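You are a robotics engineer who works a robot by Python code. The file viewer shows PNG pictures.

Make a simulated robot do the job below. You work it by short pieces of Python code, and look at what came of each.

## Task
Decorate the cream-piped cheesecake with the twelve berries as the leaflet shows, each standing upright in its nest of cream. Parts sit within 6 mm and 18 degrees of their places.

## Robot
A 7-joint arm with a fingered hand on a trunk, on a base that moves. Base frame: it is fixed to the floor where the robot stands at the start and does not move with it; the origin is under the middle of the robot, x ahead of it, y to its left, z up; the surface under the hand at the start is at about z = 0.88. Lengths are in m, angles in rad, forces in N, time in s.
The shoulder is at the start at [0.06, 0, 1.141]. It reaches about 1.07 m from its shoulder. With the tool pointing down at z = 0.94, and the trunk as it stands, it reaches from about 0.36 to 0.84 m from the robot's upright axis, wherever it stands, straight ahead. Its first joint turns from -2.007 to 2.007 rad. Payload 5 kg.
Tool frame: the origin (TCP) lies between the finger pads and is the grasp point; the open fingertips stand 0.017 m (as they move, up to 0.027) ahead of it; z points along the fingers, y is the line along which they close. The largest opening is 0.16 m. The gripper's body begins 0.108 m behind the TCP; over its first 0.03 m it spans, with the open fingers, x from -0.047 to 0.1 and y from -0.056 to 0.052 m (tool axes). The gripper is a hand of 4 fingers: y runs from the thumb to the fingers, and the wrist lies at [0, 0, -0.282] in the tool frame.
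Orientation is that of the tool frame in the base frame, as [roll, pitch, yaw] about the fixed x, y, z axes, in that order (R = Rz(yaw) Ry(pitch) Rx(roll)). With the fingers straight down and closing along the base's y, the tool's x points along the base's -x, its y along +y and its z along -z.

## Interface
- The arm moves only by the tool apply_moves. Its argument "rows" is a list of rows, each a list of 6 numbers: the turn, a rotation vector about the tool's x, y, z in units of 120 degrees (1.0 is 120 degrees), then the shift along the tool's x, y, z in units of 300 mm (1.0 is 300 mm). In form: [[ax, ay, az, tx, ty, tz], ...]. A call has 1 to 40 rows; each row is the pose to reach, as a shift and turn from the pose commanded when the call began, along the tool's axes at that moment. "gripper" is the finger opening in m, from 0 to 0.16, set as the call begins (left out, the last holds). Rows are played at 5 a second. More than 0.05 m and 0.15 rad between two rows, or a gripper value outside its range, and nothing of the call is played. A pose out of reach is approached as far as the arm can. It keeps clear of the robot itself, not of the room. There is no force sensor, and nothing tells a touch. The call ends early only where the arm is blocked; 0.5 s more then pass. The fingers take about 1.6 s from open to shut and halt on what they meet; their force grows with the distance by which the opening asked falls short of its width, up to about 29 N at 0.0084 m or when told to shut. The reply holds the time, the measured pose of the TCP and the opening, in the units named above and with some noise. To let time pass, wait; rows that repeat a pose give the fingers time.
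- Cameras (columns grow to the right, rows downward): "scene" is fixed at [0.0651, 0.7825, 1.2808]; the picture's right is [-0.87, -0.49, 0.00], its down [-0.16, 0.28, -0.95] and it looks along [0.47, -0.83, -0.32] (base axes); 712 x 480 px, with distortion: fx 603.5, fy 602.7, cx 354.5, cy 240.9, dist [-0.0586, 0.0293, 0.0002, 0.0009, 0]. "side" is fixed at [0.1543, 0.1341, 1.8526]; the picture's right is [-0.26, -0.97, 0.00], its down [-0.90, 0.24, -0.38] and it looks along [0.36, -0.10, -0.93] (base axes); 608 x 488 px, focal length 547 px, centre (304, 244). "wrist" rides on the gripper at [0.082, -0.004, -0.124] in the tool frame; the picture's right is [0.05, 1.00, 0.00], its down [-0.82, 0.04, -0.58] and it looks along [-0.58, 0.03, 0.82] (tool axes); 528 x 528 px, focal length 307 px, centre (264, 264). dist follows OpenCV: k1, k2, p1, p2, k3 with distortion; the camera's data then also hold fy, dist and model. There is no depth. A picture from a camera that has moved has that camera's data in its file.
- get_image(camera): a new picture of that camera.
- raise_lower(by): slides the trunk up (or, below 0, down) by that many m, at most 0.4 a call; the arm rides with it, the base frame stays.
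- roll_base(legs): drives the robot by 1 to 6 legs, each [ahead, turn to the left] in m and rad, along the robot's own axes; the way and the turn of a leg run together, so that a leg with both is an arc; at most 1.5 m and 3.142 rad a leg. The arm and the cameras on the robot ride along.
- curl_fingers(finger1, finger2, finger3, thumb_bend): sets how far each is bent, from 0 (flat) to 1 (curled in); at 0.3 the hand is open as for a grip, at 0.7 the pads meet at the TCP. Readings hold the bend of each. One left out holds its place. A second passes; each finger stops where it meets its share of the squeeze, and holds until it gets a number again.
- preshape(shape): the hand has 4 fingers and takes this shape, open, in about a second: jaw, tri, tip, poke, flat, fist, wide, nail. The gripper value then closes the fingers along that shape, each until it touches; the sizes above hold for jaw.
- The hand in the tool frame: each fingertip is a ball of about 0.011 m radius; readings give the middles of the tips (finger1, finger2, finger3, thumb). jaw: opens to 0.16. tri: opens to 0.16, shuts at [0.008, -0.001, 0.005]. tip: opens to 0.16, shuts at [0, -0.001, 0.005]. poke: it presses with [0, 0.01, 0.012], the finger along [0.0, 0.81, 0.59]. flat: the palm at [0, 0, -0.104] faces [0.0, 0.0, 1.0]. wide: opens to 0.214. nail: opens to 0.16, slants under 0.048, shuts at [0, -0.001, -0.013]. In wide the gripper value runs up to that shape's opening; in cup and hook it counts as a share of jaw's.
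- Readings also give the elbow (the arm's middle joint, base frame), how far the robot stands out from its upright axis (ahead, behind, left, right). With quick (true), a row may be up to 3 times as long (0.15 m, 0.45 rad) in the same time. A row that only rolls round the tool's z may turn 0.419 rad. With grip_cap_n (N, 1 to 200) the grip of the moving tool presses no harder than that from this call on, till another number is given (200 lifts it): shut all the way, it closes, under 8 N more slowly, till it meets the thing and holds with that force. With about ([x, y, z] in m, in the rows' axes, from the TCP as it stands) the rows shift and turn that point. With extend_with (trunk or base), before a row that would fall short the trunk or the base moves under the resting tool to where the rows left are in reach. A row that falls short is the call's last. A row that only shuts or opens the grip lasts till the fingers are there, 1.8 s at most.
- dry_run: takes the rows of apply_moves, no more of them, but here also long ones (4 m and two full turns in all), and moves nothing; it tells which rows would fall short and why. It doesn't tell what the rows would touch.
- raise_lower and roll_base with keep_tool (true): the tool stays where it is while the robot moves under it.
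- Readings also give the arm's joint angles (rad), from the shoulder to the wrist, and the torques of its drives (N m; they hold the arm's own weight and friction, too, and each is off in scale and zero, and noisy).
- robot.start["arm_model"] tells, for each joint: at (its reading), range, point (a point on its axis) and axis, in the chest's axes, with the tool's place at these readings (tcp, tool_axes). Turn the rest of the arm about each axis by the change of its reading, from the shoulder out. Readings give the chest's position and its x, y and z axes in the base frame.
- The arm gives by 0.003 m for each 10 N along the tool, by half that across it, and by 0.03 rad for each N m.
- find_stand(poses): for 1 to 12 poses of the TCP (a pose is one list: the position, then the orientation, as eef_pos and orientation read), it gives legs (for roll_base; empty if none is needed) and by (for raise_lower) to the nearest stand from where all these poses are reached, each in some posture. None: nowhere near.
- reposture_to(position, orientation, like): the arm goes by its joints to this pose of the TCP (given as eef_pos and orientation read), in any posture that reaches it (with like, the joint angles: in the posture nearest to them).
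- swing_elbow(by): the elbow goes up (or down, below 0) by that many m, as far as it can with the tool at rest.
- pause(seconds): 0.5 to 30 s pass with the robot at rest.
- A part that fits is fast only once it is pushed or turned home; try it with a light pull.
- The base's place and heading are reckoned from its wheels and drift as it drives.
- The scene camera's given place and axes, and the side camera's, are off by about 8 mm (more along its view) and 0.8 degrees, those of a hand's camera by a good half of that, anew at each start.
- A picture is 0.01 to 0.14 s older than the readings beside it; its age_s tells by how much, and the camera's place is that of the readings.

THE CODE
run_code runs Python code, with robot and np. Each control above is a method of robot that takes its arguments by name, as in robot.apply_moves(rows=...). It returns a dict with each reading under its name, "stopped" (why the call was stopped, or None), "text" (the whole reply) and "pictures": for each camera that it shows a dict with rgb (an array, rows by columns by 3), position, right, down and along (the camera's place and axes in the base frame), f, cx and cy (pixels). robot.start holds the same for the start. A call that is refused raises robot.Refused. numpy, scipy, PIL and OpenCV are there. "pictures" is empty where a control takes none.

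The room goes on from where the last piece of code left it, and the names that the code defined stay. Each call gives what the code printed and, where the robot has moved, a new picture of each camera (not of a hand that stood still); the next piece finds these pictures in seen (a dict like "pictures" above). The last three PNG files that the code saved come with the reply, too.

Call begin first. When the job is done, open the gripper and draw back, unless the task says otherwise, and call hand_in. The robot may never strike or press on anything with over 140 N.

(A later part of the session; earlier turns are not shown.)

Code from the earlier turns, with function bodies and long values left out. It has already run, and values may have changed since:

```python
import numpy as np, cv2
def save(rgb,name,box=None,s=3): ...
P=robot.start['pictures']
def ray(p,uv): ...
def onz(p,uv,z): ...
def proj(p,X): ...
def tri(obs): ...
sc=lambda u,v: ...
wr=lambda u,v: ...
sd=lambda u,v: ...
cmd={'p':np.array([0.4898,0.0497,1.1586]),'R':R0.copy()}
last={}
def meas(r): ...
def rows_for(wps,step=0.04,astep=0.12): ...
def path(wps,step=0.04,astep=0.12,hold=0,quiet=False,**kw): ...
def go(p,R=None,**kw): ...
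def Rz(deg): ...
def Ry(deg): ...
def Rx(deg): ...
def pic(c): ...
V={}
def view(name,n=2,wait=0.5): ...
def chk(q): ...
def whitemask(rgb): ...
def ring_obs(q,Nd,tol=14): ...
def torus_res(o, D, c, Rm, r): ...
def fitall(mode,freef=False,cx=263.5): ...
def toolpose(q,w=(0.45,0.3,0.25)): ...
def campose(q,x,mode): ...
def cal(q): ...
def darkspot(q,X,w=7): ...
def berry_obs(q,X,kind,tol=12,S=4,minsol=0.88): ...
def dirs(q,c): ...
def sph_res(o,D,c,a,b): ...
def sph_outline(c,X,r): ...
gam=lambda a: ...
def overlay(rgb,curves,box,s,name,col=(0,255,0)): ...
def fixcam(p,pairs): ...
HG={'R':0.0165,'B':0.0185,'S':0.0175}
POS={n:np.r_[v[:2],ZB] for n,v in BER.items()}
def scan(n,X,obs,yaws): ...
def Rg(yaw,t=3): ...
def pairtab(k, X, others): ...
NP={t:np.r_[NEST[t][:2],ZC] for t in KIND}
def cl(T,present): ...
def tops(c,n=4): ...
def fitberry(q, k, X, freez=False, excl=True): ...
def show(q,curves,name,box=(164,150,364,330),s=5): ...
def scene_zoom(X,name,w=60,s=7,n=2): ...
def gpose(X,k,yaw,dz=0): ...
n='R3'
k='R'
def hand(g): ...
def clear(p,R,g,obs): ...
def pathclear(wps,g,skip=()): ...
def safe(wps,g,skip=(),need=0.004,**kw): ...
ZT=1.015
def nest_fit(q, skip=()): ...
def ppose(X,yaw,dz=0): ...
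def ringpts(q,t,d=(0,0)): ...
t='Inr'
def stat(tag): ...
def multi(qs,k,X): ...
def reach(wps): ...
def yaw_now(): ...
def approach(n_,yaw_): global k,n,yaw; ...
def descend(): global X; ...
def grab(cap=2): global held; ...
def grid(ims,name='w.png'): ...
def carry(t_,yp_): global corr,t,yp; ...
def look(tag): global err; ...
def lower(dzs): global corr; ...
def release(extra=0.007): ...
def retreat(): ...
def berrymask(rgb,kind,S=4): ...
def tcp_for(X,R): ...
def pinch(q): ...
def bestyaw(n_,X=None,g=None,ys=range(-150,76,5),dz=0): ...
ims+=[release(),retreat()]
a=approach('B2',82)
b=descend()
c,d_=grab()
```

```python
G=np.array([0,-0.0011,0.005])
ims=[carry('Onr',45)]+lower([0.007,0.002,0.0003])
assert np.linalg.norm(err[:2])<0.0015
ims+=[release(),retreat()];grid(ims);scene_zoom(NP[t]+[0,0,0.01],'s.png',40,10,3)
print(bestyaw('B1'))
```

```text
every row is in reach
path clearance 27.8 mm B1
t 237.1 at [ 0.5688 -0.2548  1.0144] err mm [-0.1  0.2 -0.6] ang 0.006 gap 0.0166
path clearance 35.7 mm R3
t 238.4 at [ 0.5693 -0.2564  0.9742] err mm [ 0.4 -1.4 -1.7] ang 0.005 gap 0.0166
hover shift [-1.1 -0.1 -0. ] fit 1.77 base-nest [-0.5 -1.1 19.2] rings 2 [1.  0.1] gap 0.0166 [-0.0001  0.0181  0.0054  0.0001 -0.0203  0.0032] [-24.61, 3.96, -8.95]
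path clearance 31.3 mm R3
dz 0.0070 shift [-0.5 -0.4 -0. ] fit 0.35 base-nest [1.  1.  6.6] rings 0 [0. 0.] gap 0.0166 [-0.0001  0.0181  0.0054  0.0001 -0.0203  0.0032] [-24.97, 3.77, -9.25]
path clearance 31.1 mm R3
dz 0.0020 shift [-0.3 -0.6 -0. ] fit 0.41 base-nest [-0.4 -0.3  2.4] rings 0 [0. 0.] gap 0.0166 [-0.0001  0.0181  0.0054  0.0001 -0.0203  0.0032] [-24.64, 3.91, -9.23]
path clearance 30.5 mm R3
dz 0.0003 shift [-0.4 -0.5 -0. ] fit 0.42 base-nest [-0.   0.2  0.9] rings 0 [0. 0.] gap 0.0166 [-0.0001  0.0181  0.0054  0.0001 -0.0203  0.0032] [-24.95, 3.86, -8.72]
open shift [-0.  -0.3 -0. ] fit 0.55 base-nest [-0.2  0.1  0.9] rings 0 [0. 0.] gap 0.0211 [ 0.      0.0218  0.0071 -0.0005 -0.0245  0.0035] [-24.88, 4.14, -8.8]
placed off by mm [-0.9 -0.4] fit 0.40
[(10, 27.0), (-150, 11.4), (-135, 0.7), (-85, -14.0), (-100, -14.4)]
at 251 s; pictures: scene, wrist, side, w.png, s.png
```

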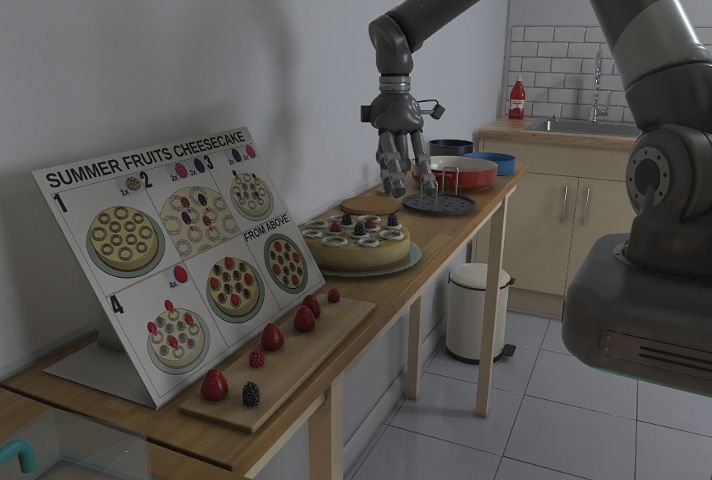

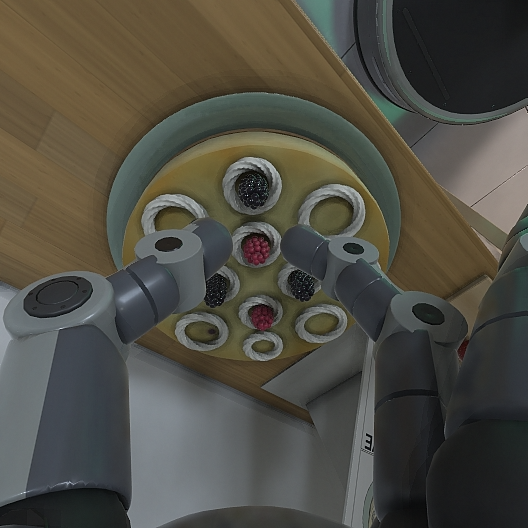

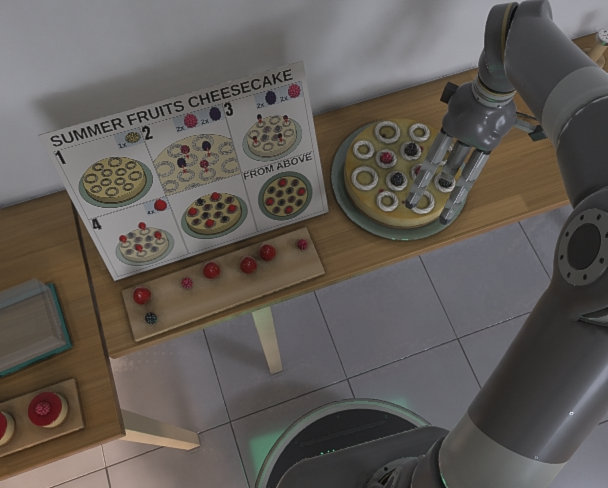

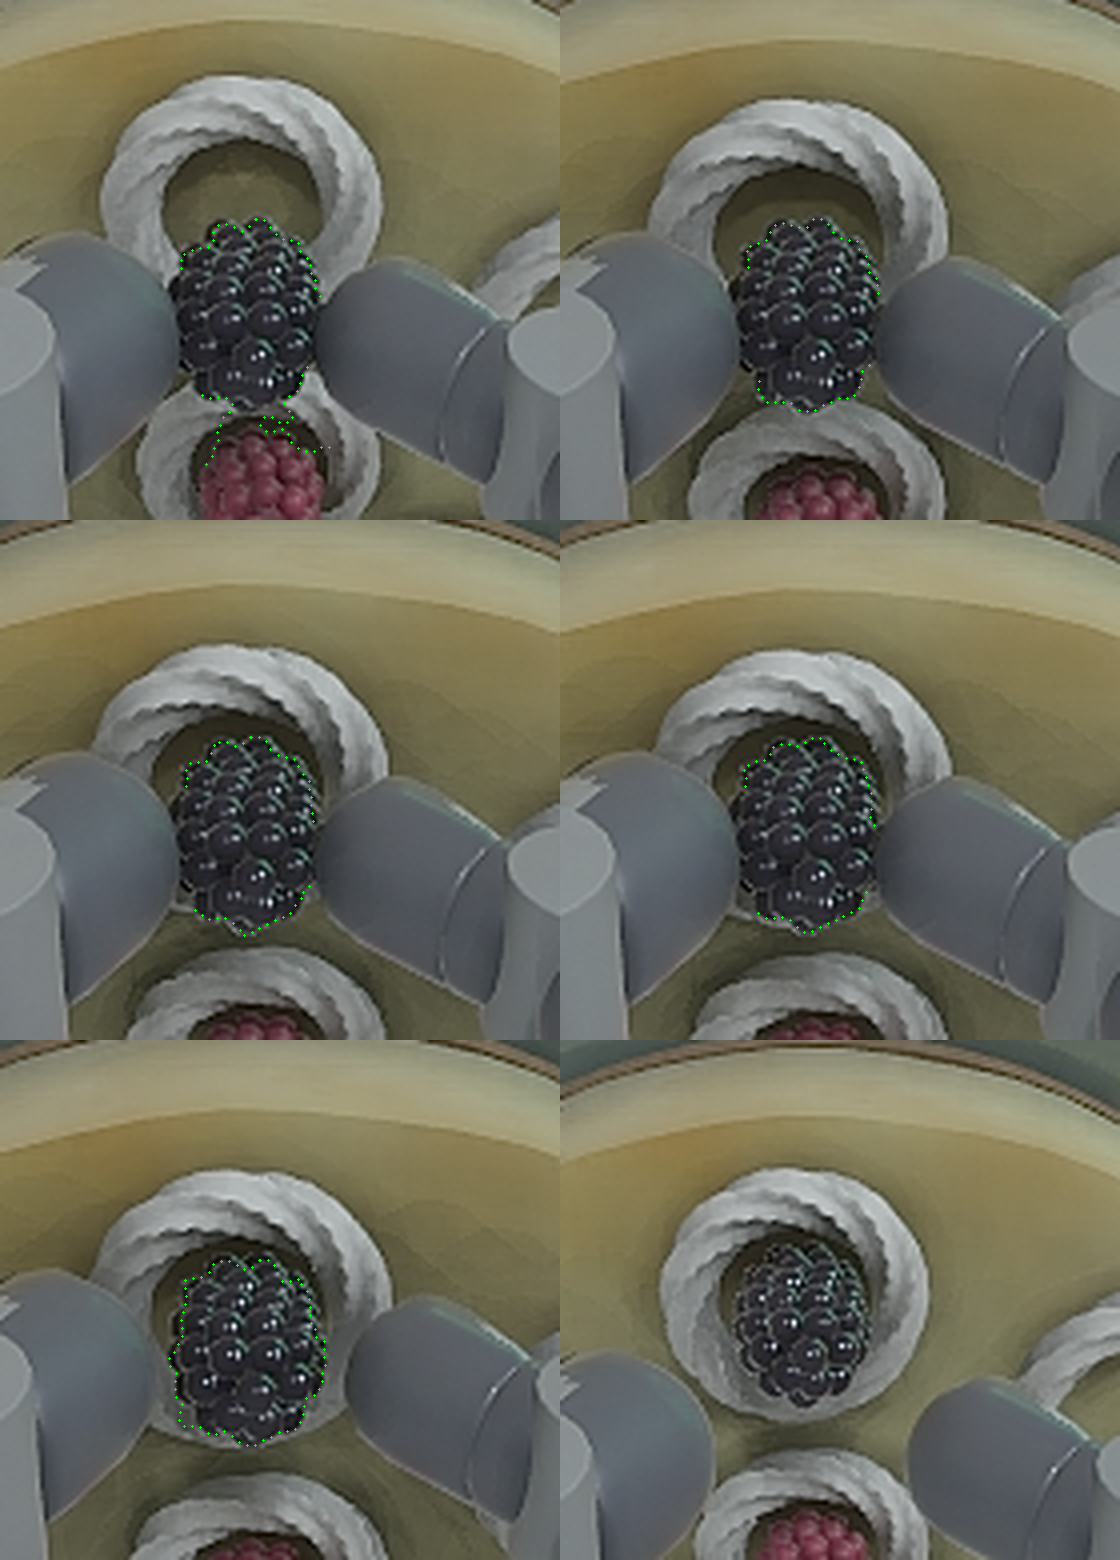

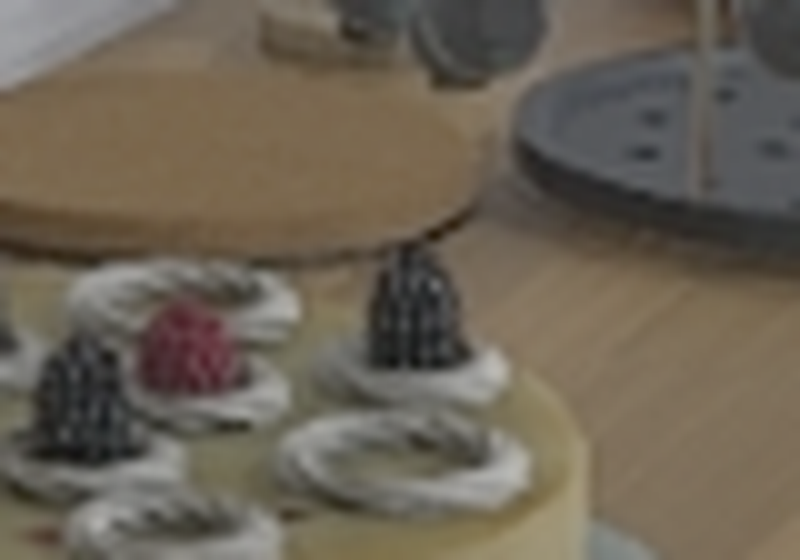

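```python
for uv in[(52,283),(72,346),(75,379),(83,428),(46,405),(35,278)]: print(uv,onz(P['side'],uv,0.885))
c=cal(V['b3'])
for uv in[(969-528,477-330),(945-528,605-330),(1010-528,388-330)]: print(onz(c,uv,0.885))
for y in(10,20,30,40):
    p,R=gpose(POS['B1'],'B',y);print(y,clear(p,R,0.03,{m:v for m,v in POS.items() if m!='B1'}),p+R@[0.03,0.135,-0.014],p+R@[-0.03,0.135,-0.014])
print(bestyaw('S1'))
save(gam(V['b3']['rgb']),'w.png',(250,0,528,330),3)
```

```text
(52, 283) [0.579  0.5045 0.885 ]
(72, 346) [0.4514 0.4808 0.885 ]
(75, 379) [0.3922 0.4817 0.885 ]
(83, 428) [0.3075 0.4772 0.885 ]
(46, 405) [0.3611 0.534  0.885 ]
(35, 278) [0.597  0.5342 0.885 ]
[0.4499 0.4703 0.885 ]
[0.574  0.4931 0.885 ]
[0.3921 0.4761 0.885 ]
10 (np.float64(0.02701967309869243), 'S1') [0.4057 0.4533 0.9349] [0.4648 0.4637 0.9349]
20 (np.float64(0.02288023834916455), 'S1') [0.3843 0.4421 0.9349] [0.4407 0.4626 0.9349]
30 (np.float64(0.018493152398137383), 'S1') [0.3652 0.4274 0.9349] [0.4172 0.4574 0.9349]
40 (np.float64(0.013936183288883588), 'S1') [0.349  0.4097 0.9349] [0.3949 0.4482 0.9349]
[(25, 24.8), (-10, 21.0), (-150, -14.7), (-135, -17.1), (-80, -17.2)]
at 251 s; pictures: w.png
```

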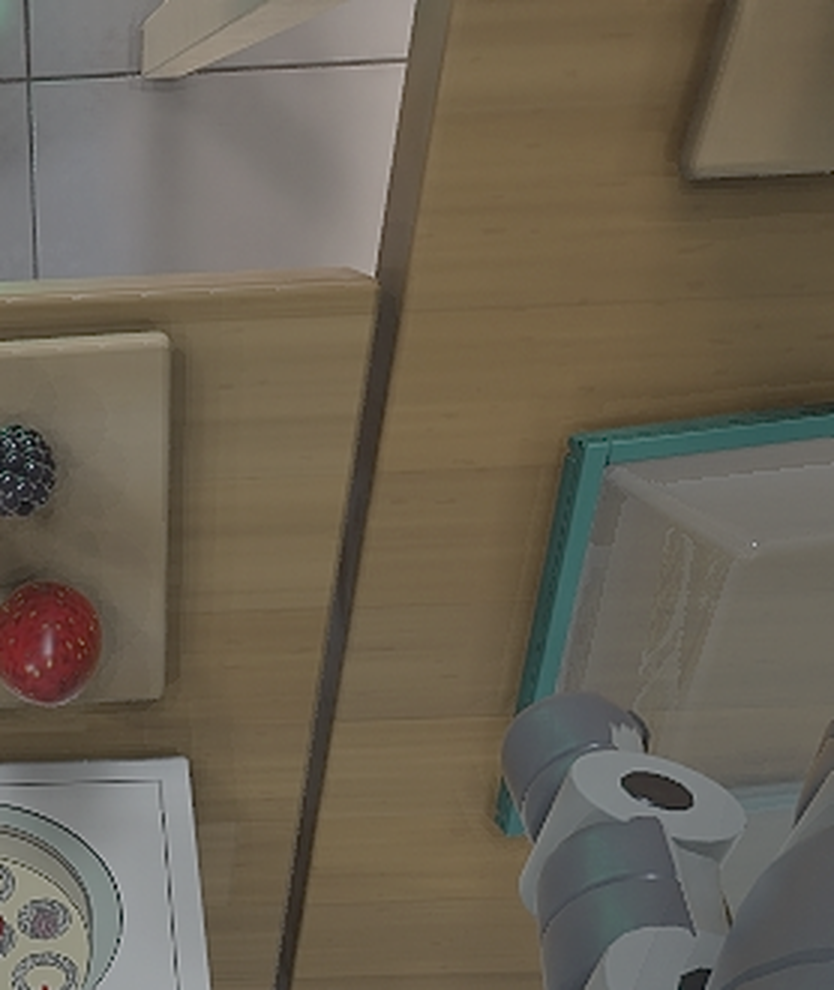

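```python
_clear=clear
def clear(p,R,g,obs):
    best=_clear(p,R,g,obs);S=hand(g);C=p+S[:,:3]@R.T
    Q=np.clip(C,[0.445,0.468,0.8],[0.62,0.7,1.0]);d=(np.linalg.norm(C-Q,axis=1)-S[:,3]).min()
    return (d,'box') if d<best[0] else best
print(bestyaw('B1'))
a=approach('B1',33);b=descend();c,d_=grab();grid([a,b,c,d_])
```

```text
[(30, 18.5), (-150, 11.4), (-30, 9.0), (0, 7.4), (-135, 0.7)]
every row is in reach
path clearance 35.9 mm B2
t 255.1 at [0.4587 0.3235 1.0153] err mm [ 0.5 -2.8  0.3] ang 0.005 gap 0.0285
path clearance 25.1 mm box
t 256.4 at [0.4584 0.3252 0.944 ] err mm [ 0.2 -1.1  0.1] ang 0.004 gap 0.0285
seen [0.4591 0.3254 0.888 ] was [0.4587 0.3256 0.888 ] fit 0.28 berry-pinch [-0.7605  0.1347 -0.1012]
path clearance 17.1 mm S1
t 258.5 at [0.4588 0.326  0.9133] err mm [ 0.4 -0.2 -0.6] ang 0.004 gap 0.0285
at grasp [0.4597 0.3259 0.888 ] fit 1.98 berry-pinch [-0.8162 -0.1335  0.0337]
at grasp [0.4597 0.326  0.888 ] fit 1.24 berry-pinch [-0.7115 -0.0577  0.0381]
gap 0.0159 moved [-0.0222  0.0155  0.    ] held [-0.6849 -2.2598 25.8077] [ 0.03    0.1159 -0.0076  0.0001  0.0187  0.0061 -0.0307  0.1161 -0.0069  0.0005 -0.0219  0.0042]
lifted gap 0.0159 shift [-0.1452 -0.2092 -0.0112] fit 0.63
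at 265 s; pictures: scene, wrist, side, w.png
```

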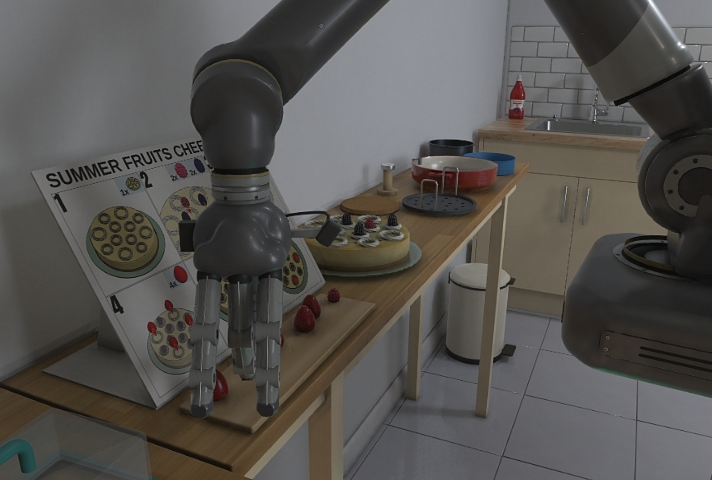

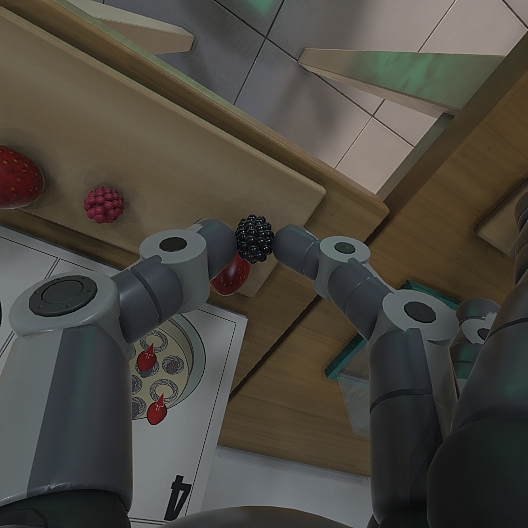

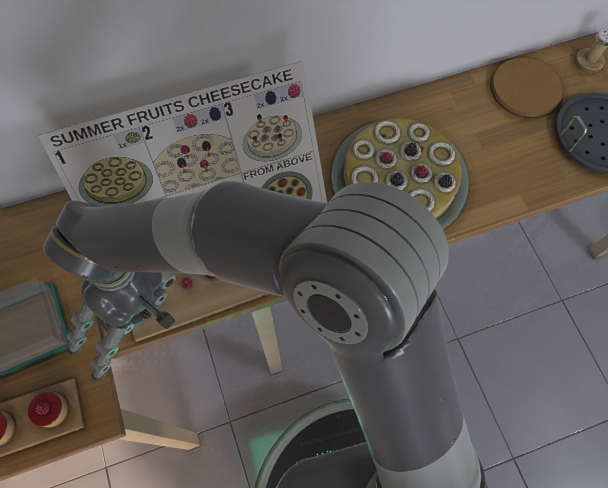

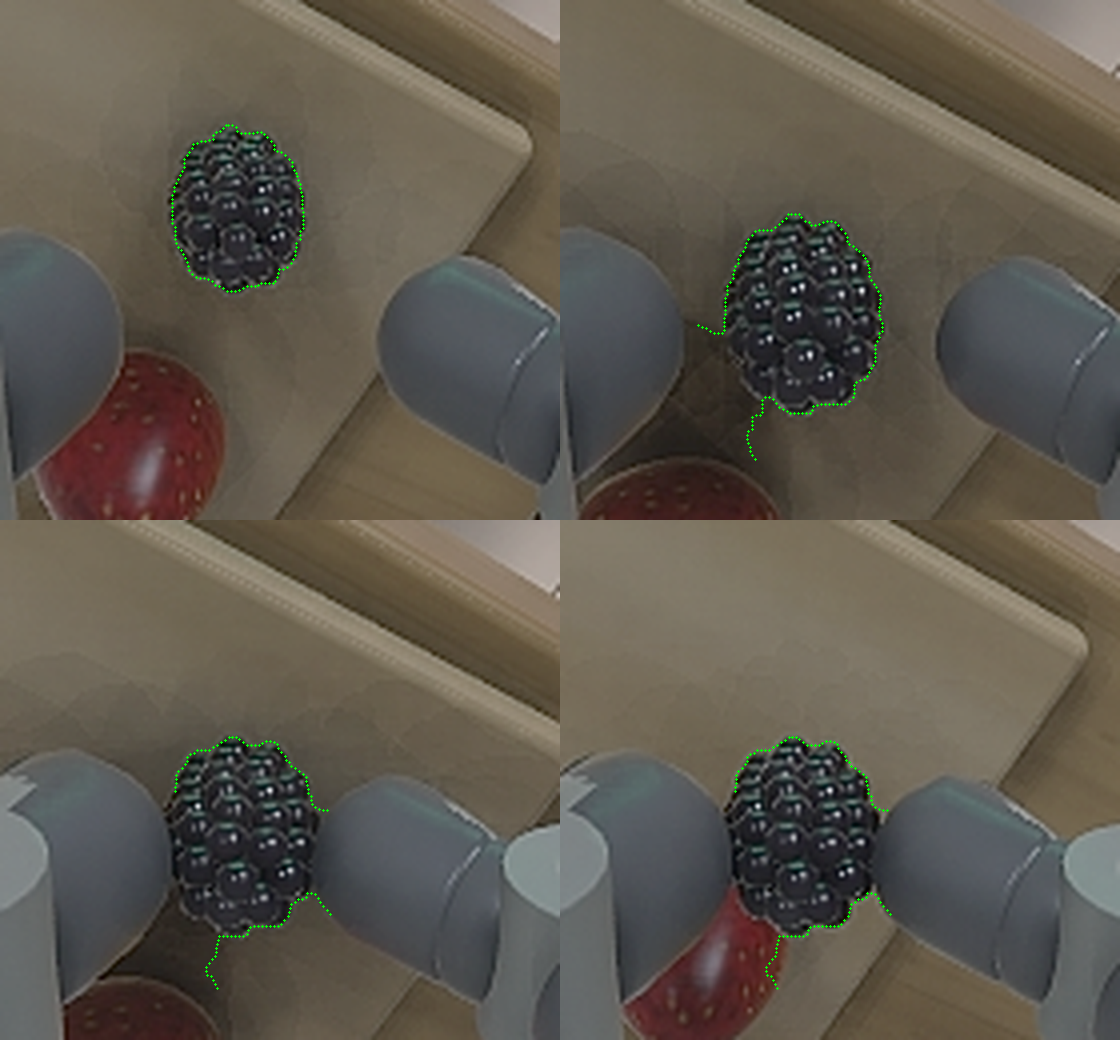

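```python
_hand2=hand
def hand(g): return np.vstack([_hand2(g),[(-0.052,0,-0.15,0.028),(0,0,-0.2,0.045),(0,0,-0.28,0.065)]])
def release(g=None):
    g=g or {'R':0.025,'B':0.025,'S':0.037}[k]
    go(cmd['p'],gripper=g,hold=2,quiet=True);return look('open')
print(bestyaw(n,NP['Ofl'],0.026))
ims=[carry('Ofl',65)]+lower([0.007,0.002,0.0])
assert np.linalg.norm(err[:2])<0.0015
ims+=[release(),retreat()];grid(ims);scene_zoom(NP[t]+[0,0,0.01],'s.png',40,10,3)
print(bestyaw('R1',ys=range(-150,101,5)),bestyaw('R4',ys=range(-150,101,5)))
```

```text
[(65, 26.5), (-150, 22.8), (-70, 5.9), (-80, 5.5), (10, -13.7)]
every row is in reach
path clearance 24.4 mm box
t 271.5 at [ 0.6749 -0.1285  1.0159] err mm [-0.3  0.3  0.9] ang 0.006 gap 0.016
path clearance 29.9 mm leaf
t 272.8 at [ 0.6745 -0.1293  0.9756] err mm [-0.7 -0.5 -1.3] ang 0.006 gap 0.016
hover shift [-0.6 -0.4 -0. ] fit 0.35 base-nest [ 0.3 -0.9 19. ] rings 2 [-0.5  0.4] gap 0.016 [-0.0001  0.0164  0.0061  0.0005 -0.0219  0.0042] [-27.38, 7.79, -7.88]
path clearance 27.3 mm leaf
dz 0.0070 shift [-0.5 -0.3 -0. ] fit 0.33 base-nest [-0.   0.5  6.9] rings 0 [0. 0.] gap 0.016 [-0.0001  0.0164  0.0061  0.0005 -0.0219  0.0042] [-27.37, 8.02, -8.28]
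path clearance 27.1 mm leaf
dz 0.0020 shift [-0.4 -0.4 -0. ] fit 0.33 base-nest [ 0.7 -0.3  1.6] rings 0 [0. 0.] gap 0.016 [-0.0001  0.0164  0.0061  0.0005 -0.0219  0.0042] [-27.47, 7.78, -8.02]
path clearance 26.7 mm leaf
dz 0.0000 shift [-0.6 -0.4 -0. ] fit 0.35 base-nest [-0.5  0.2  0.3] rings 0 [0. 0.] gap 0.016 [-0.0001  0.0164  0.0061  0.0005 -0.0219  0.0042] [-27.62, 8.01, -8.41]
open shift [0.6 0.4 0. ] fit 1.15 base-nest [-0.9 -0.   0.3] rings 0 [0. 0.] gap 0.0227 [-0.0003  0.0236  0.0069  0.0006 -0.0246  0.0039] [-27.84, 7.76, -8.49]
placed off by mm [-1.1 -0.7] fit 1.24
[(70, 12.1), (100, 7.6), (-10, -2.5), (-150, -15.4), (-70, -17.3)] [(70, 9.4), (100, 4.9), (0, -0.1), (-10, -2.7), (-150, -8.3)]
at 285 s; pictures: scene, wrist, side, w.png, s.png
```

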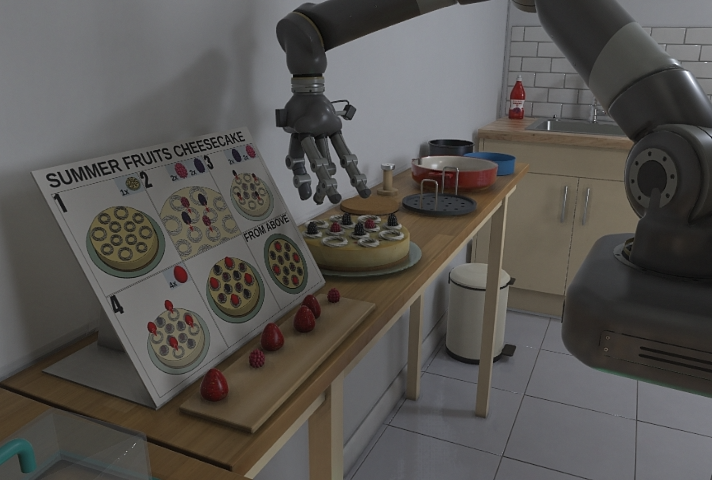

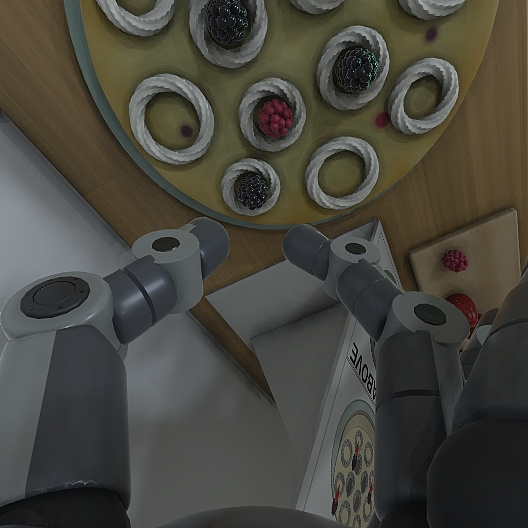

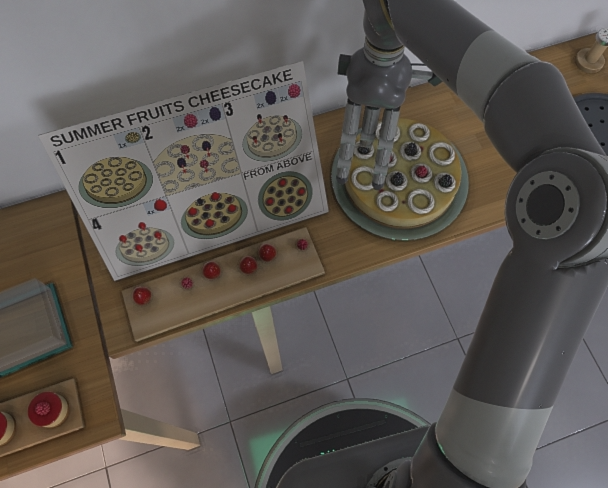

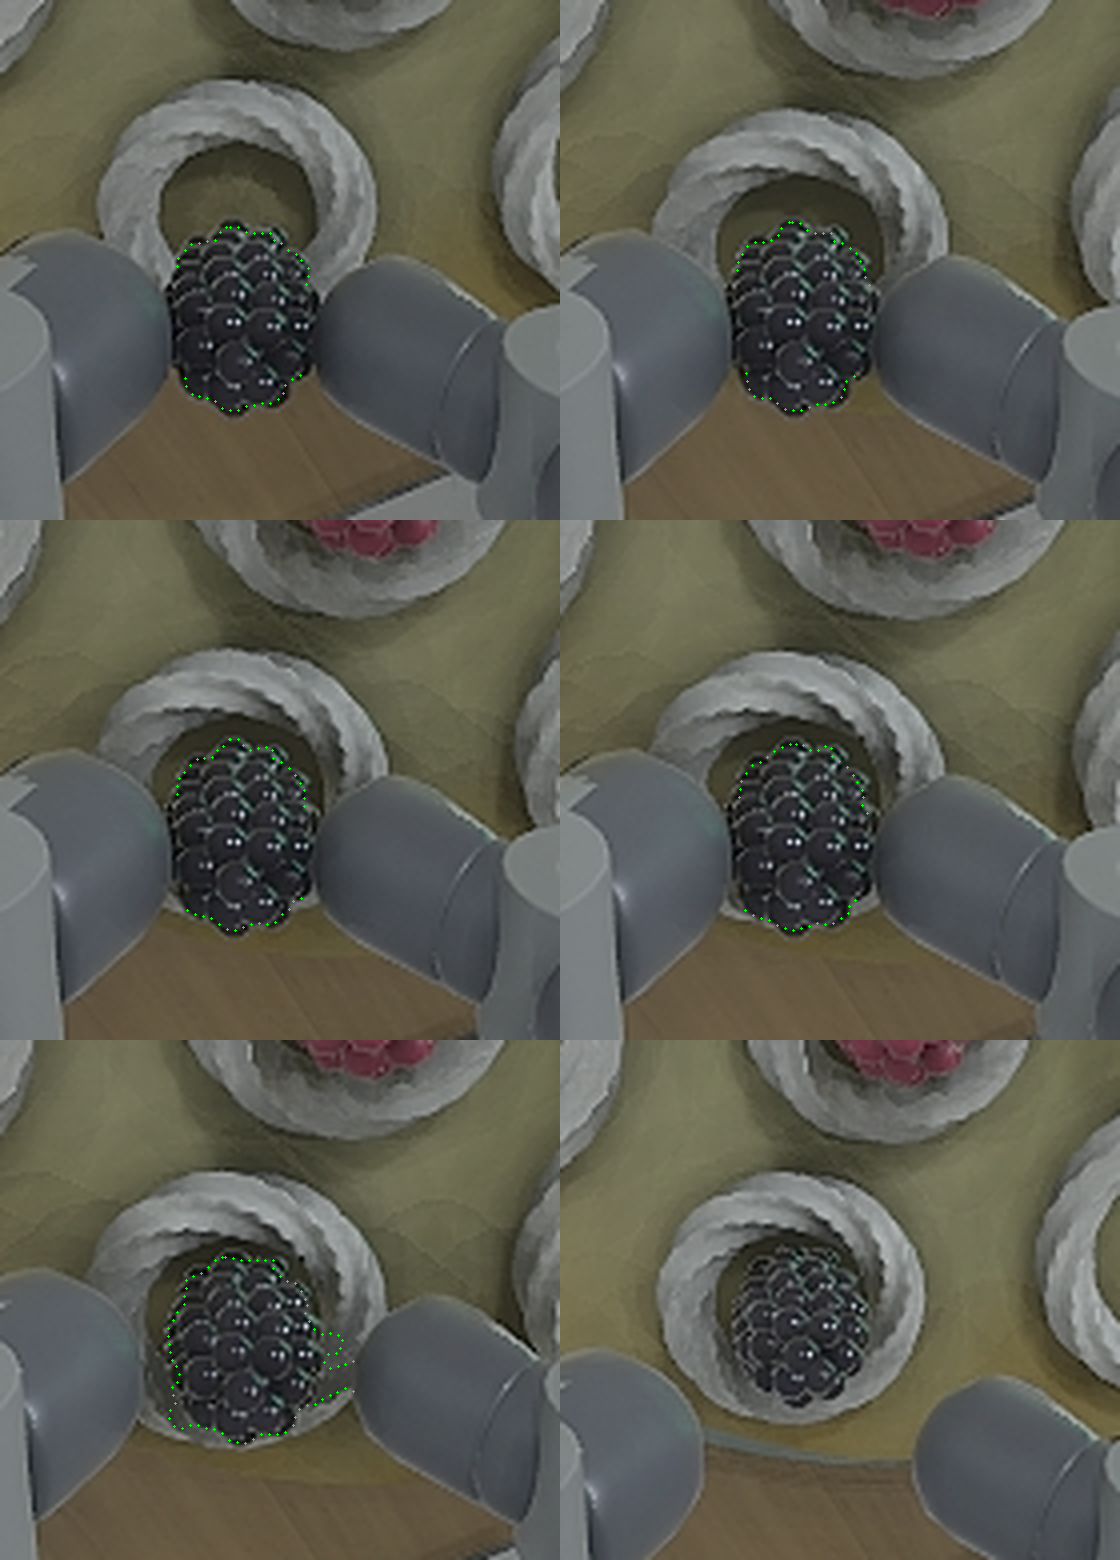

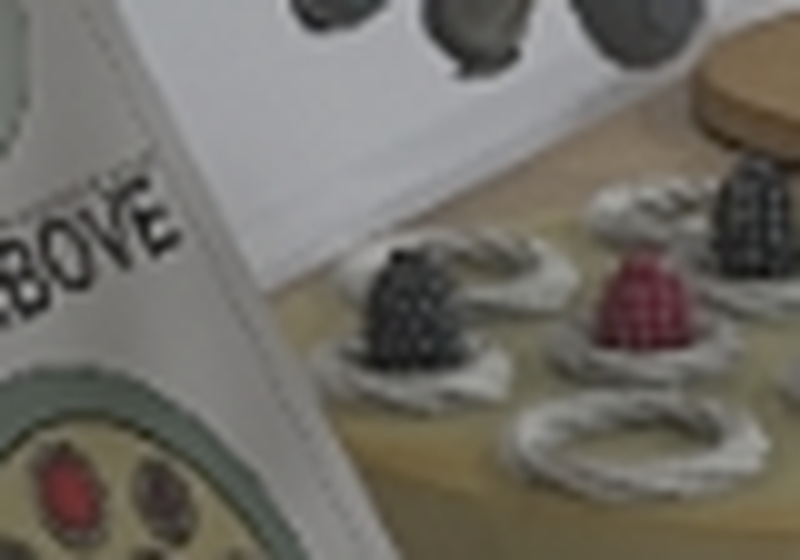

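```python
HG['R']=0.0175
safe([([0.60,-0.17,ZT],Rg(55))],0.03)
a=approach('R1',70);b=descend();c,d_=grab();grid([a,b,c,d_]);print(bestyaw(n,NP['Ofr'],0.026))
```

```text
path clearance 38.8 mm leaf
t 286.1 at [ 0.6001 -0.1708  1.0151] err mm [ 0.1 -0.8  0.1] ang 0.005 gap 0.0227
every row is in reach
path clearance 37.3 mm B3
t 290.4 at [0.5078 0.254  1.0143] err mm [ 0.7  0.3 -0.7] ang 0.005 gap 0.027
path clearance 23.4 mm S2
t 291.7 at [0.5071 0.254  0.9402] err mm [ 0.   0.3 -0.4] ang 0.006 gap 0.0273
seen [0.5078 0.2542 0.888 ] was [0.5079 0.2534 0.888 ] fit 0.48 berry-pinch [-0.7573  0.422   0.213 ]
path clearance 12.6 mm leaf
t 293.9 at [0.5067 0.2549 0.9098] err mm [-0.4  0.8 -0.8] ang 0.005 gap 0.0273
at grasp [0.5085 0.2539 0.888 ] fit 0.48 berry-pinch [-0.2916 -0.589  -0.3599]
gap 0.015 moved [-0.7329  0.4732  0.    ] held [-0.4615 -1.7142 22.1359] [ 0.0299  0.1159 -0.0085  0.0005  0.0182  0.0067 -0.0291  0.1159 -0.0078 -0.0003 -0.0204  0.004 ]
lifted gap 0.015 shift [0.3616 0.0477 0.0029] fit 0.43
[(-35, 27.5), (5, 12.4), (25, 0.2), (75, -0.5), (-90, -0.8)]
at 300 s; pictures: scene, wrist, side, w.png
```

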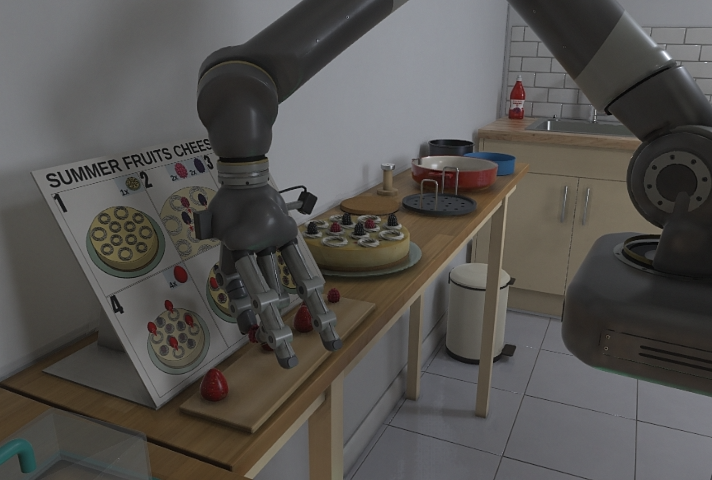

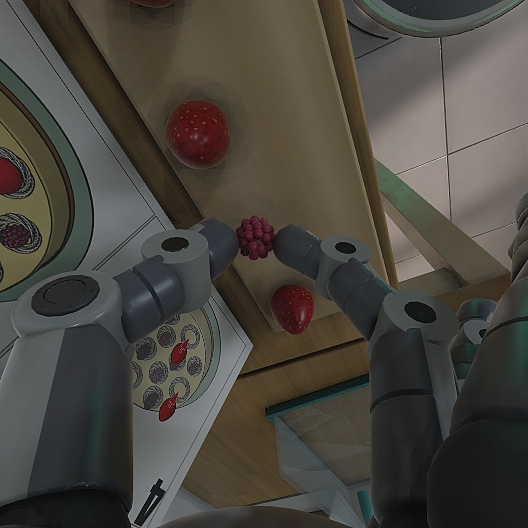

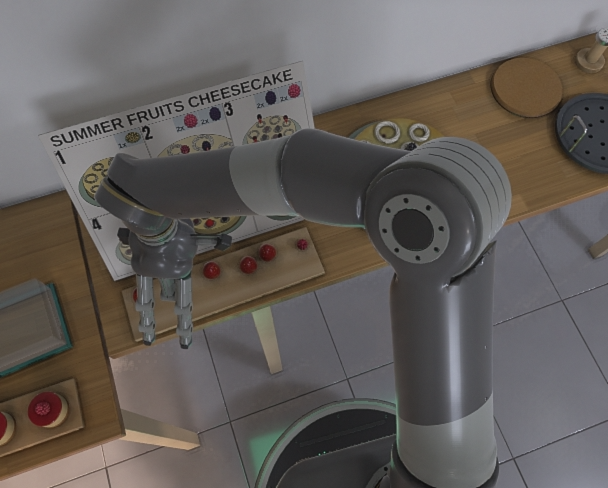

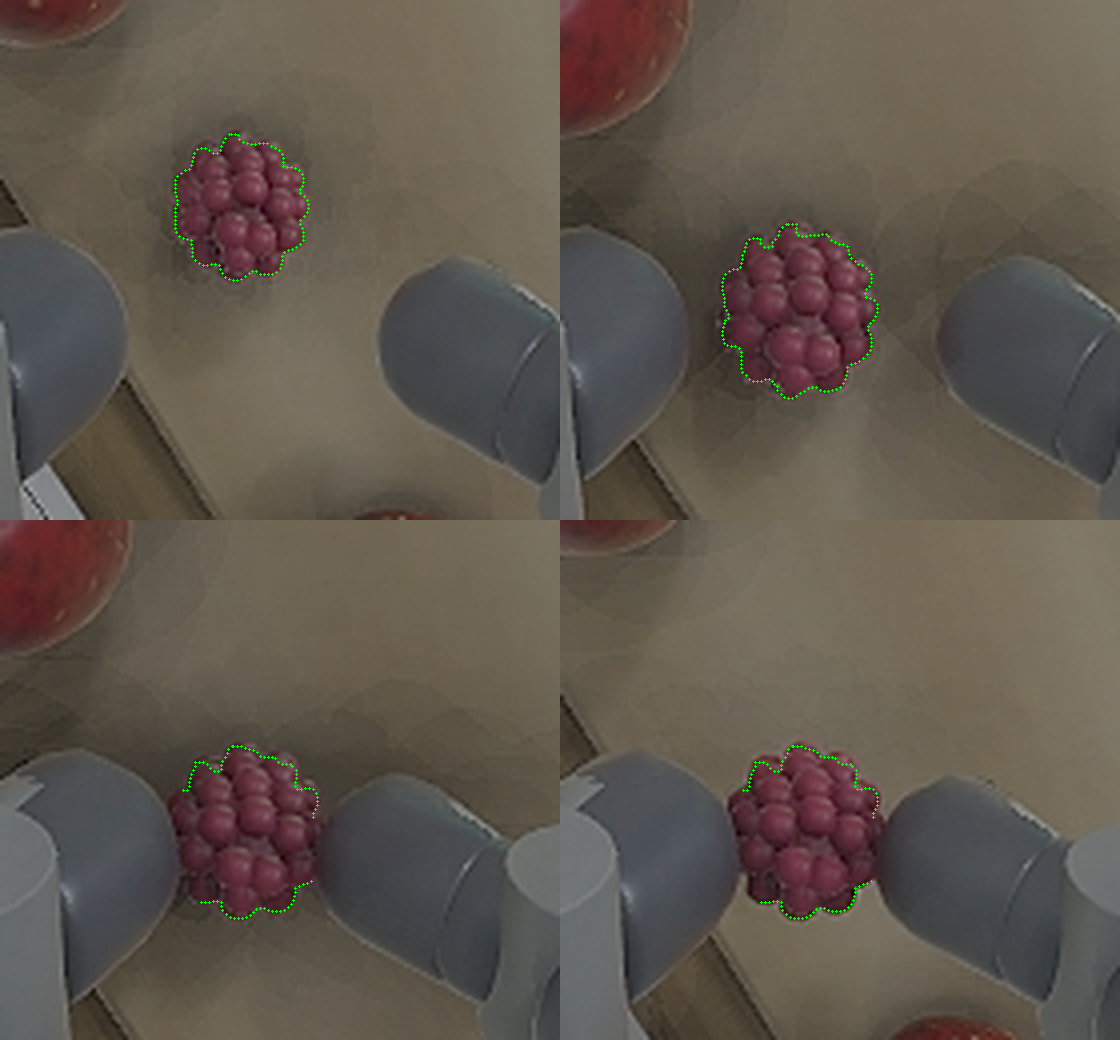

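```python
ims=[carry('Ofr',-35)]+lower([0.008,0.004,0.0018])
assert np.linalg.norm(err[:2])<0.0015
ims+=[release(),retreat()];grid(ims);scene_zoom(NP[t]+[0,0,0.01],'s.png',40,10,3)
print(bestyaw('R4',ys=range(-150,101,5)),bestyaw('R4',NP['Onl'],0.026))
```

```text
every row is in reach
path clearance 26.8 mm S2
t 305.7 at [ 0.6858 -0.2453  1.0148] err mm [ 0.  -0.4 -0.2] ang 0.004 gap 0.015
path clearance 28.0 mm wall
t 306.9 at [ 0.6865 -0.2433  0.9737] err mm [0.7 1.6 0.5] ang 0.007 gap 0.015
hover shift [ 0.1 -0.3 -0. ] fit 0.51 base-nest [-0.4  0.  20.4] rings 2 [0.6 0.7] gap 0.015 [ 0.0005  0.0182  0.0067 -0.0003 -0.0204  0.004 ] [-29.86, 5.61, -9.56]
path clearance 27.7 mm wall
dz 0.0080 shift [ 0.1 -0.2 -0. ] fit 0.49 base-nest [ 0.3 -0.4  8.2] rings 2 [0.2 0.2] gap 0.015 [ 0.0005  0.0182  0.0067 -0.0003 -0.0204  0.004 ] [-29.91, 5.85, -9.63]
path clearance 27.7 mm wall
dz 0.0040 shift [ 0.  -0.2 -0. ] fit 0.56 base-nest [-0.   0.2  4.5] rings 2 [ 0.8 -0.3] gap 0.015 [ 0.0005  0.0182  0.0067 -0.0003 -0.0204  0.004 ] [-29.59, 5.78, -9.77]
path clearance 27.9 mm wall
dz 0.0018 shift [ 0.  -0.2 -0. ] fit 0.55 base-nest [-0.5  0.4  1.8] rings 0 [0. 0.] gap 0.015 [ 0.0005  0.0182  0.0067 -0.0003 -0.0204  0.004 ] [-29.8, 5.52, -9.61]
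open shift [ 2.1 -0.   0. ] fit 0.62 base-nest [-0.5  0.5  1.8] rings 0 [0. 0.] gap 0.0241 [ 0.0003  0.0233  0.0068  0.     -0.0252  0.004 ] [-30.09, 5.77, -9.48]
placed off by mm [-1.5 -0. ] fit 0.50
[(70, 9.9), (100, 5.4), (0, 0.4), (-10, -2.2), (-150, -7.6)] [(-5, 13.0), (-85, 12.9), (-35, 8.1), (-60, 4.0), (75, 0.2)]
at 319 s; pictures: scene, wrist, side, w.png, s.png
```

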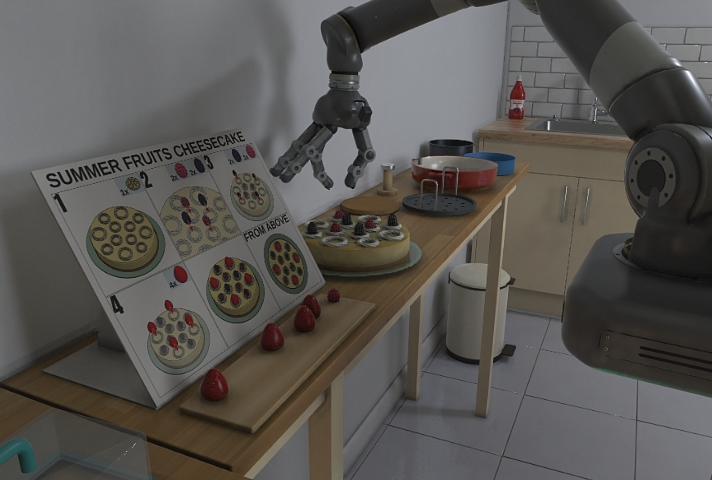

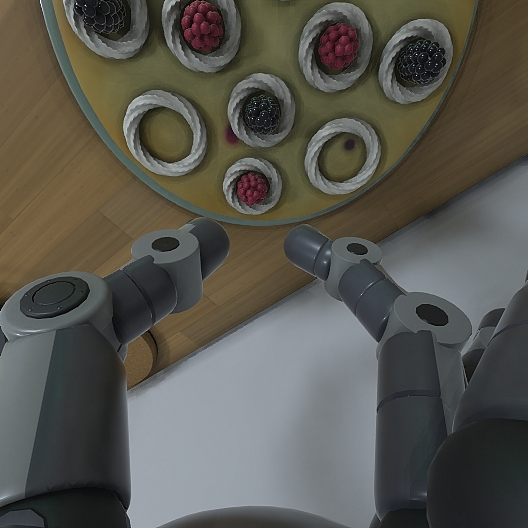

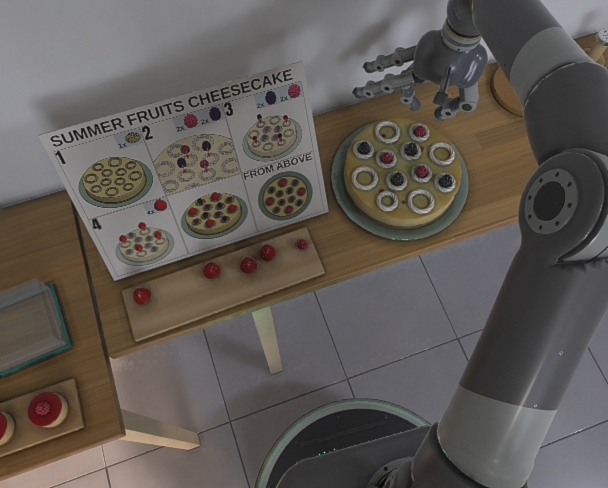

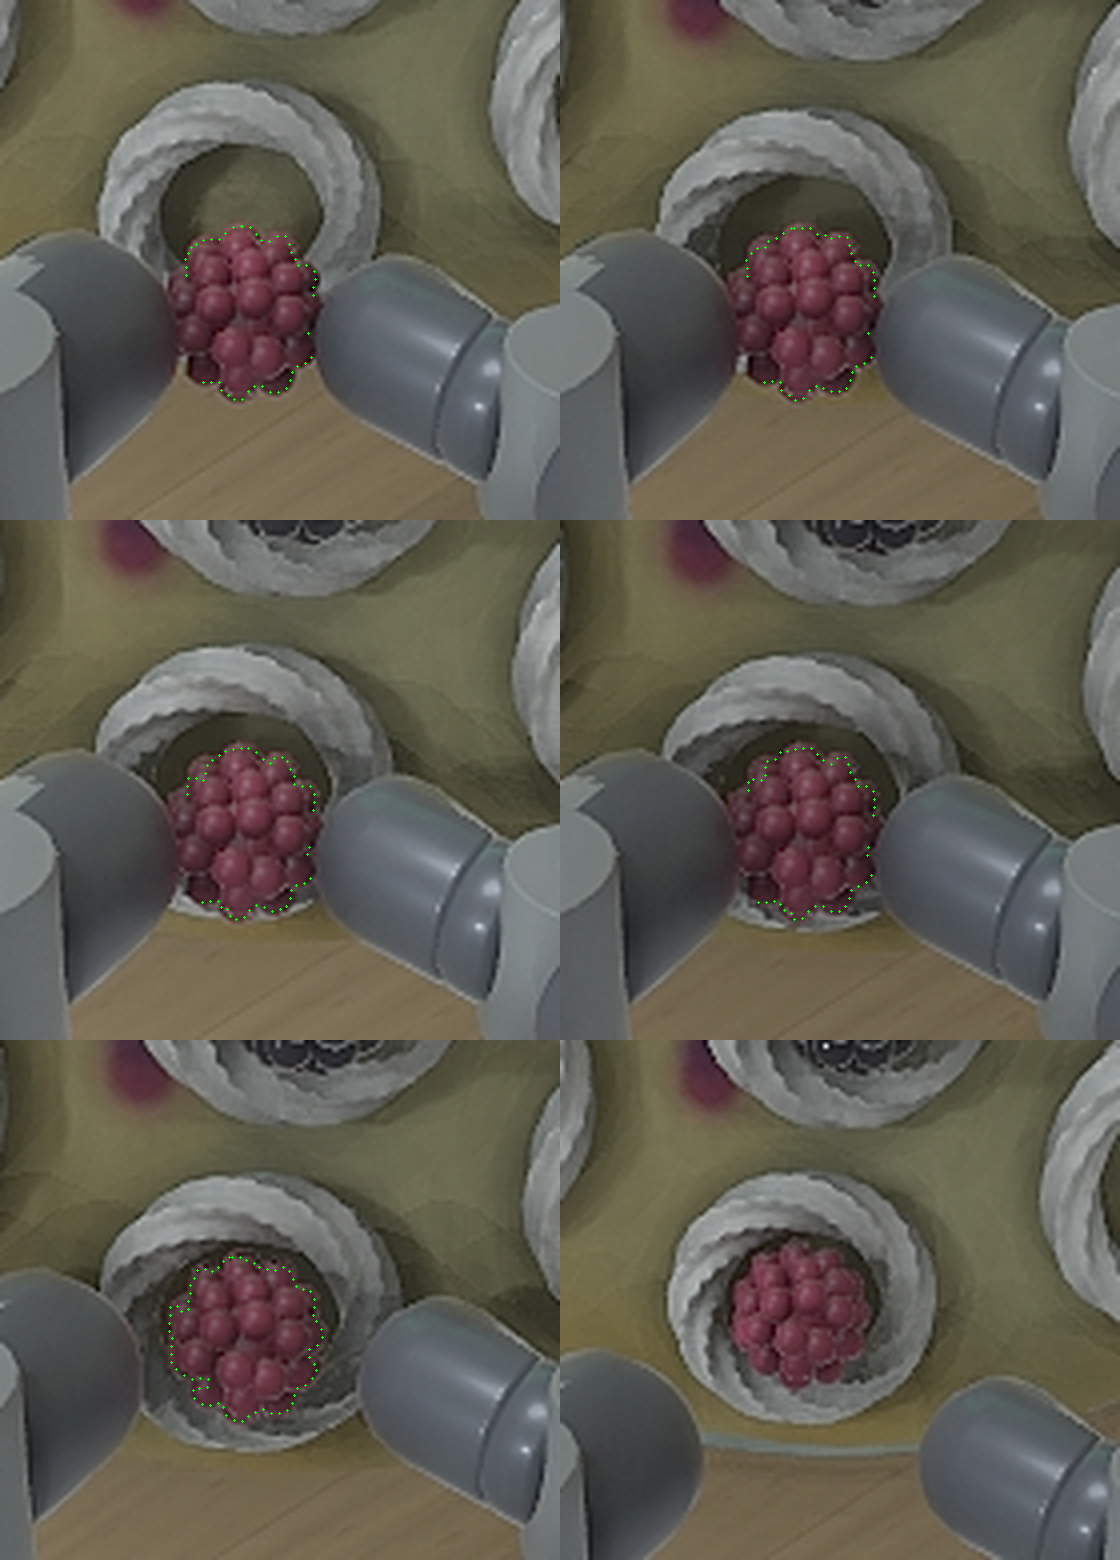

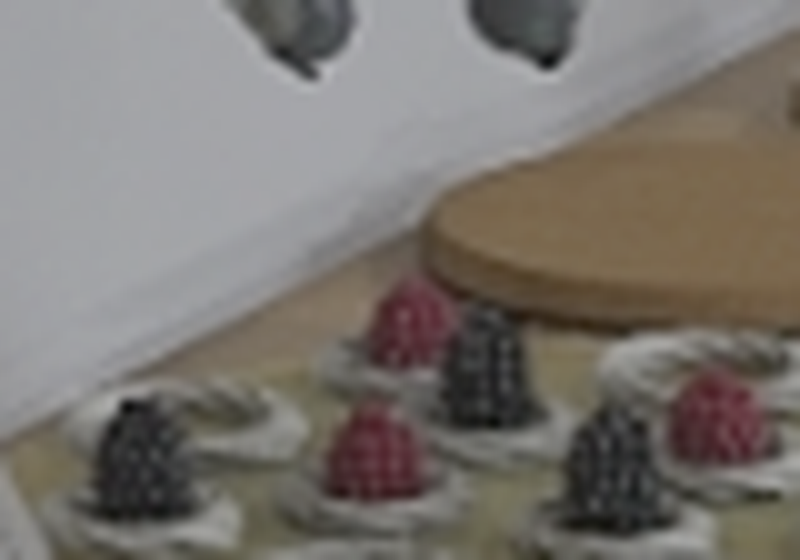

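```python
safe([([0.60,-0.22,ZT],Rg(-20))],0.03)
a=approach('R4',68);b=descend();c,d_=grab();grid([a,b,c,d_]);print(last['s']['joint angles'])
```

```text
path clearance 27.9 mm wall
t 320.3 at [ 0.5996 -0.2215  1.015 ] err mm [-0.4 -1.5  0. ] ang 0.001 gap 0.024
every row is in reach
path clearance 39.5 mm B2
t 323.4 at [0.5279 0.0325 1.0169] err mm [-0.1  0.   1.9] ang 0.002 gap 0.0277
path clearance 22.4 mm S4
t 324.7 at [0.5274 0.0313 0.9397] err mm [-0.6 -1.2 -0.9] ang 0.004 gap 0.0277
seen [0.5292 0.0323 0.888 ] was [0.5288 0.0321 0.888 ] fit 0.33 berry-pinch [-1.5603 -0.1492 -0.1955]
path clearance 10.0 mm S4
t 326.8 at [0.5274 0.0316 0.9106] err mm [-0.8 -0.9  0. ] ang 0.002 gap 0.0277
at grasp [0.5289 0.0319 0.888 ] fit 0.36 berry-pinch [-0.2938 -0.2993 -0.1337]
gap 0.0146 moved [-0.7782  0.3817  0.    ] held [-0.3674 -1.453  22.3874] [ 0.0299  0.117  -0.0083 -0.0005  0.0176  0.0068 -0.0297  0.1175 -0.0089  0.0004 -0.0215  0.0039]
lifted gap 0.0146 shift [0.0471 0.0694 0.0037] fit 0.32
[0.742, 0.604, 0.986, 1.991, -0.888, 1.089, -2.491]
at 333 s; pictures: scene, wrist, side, w.png
```

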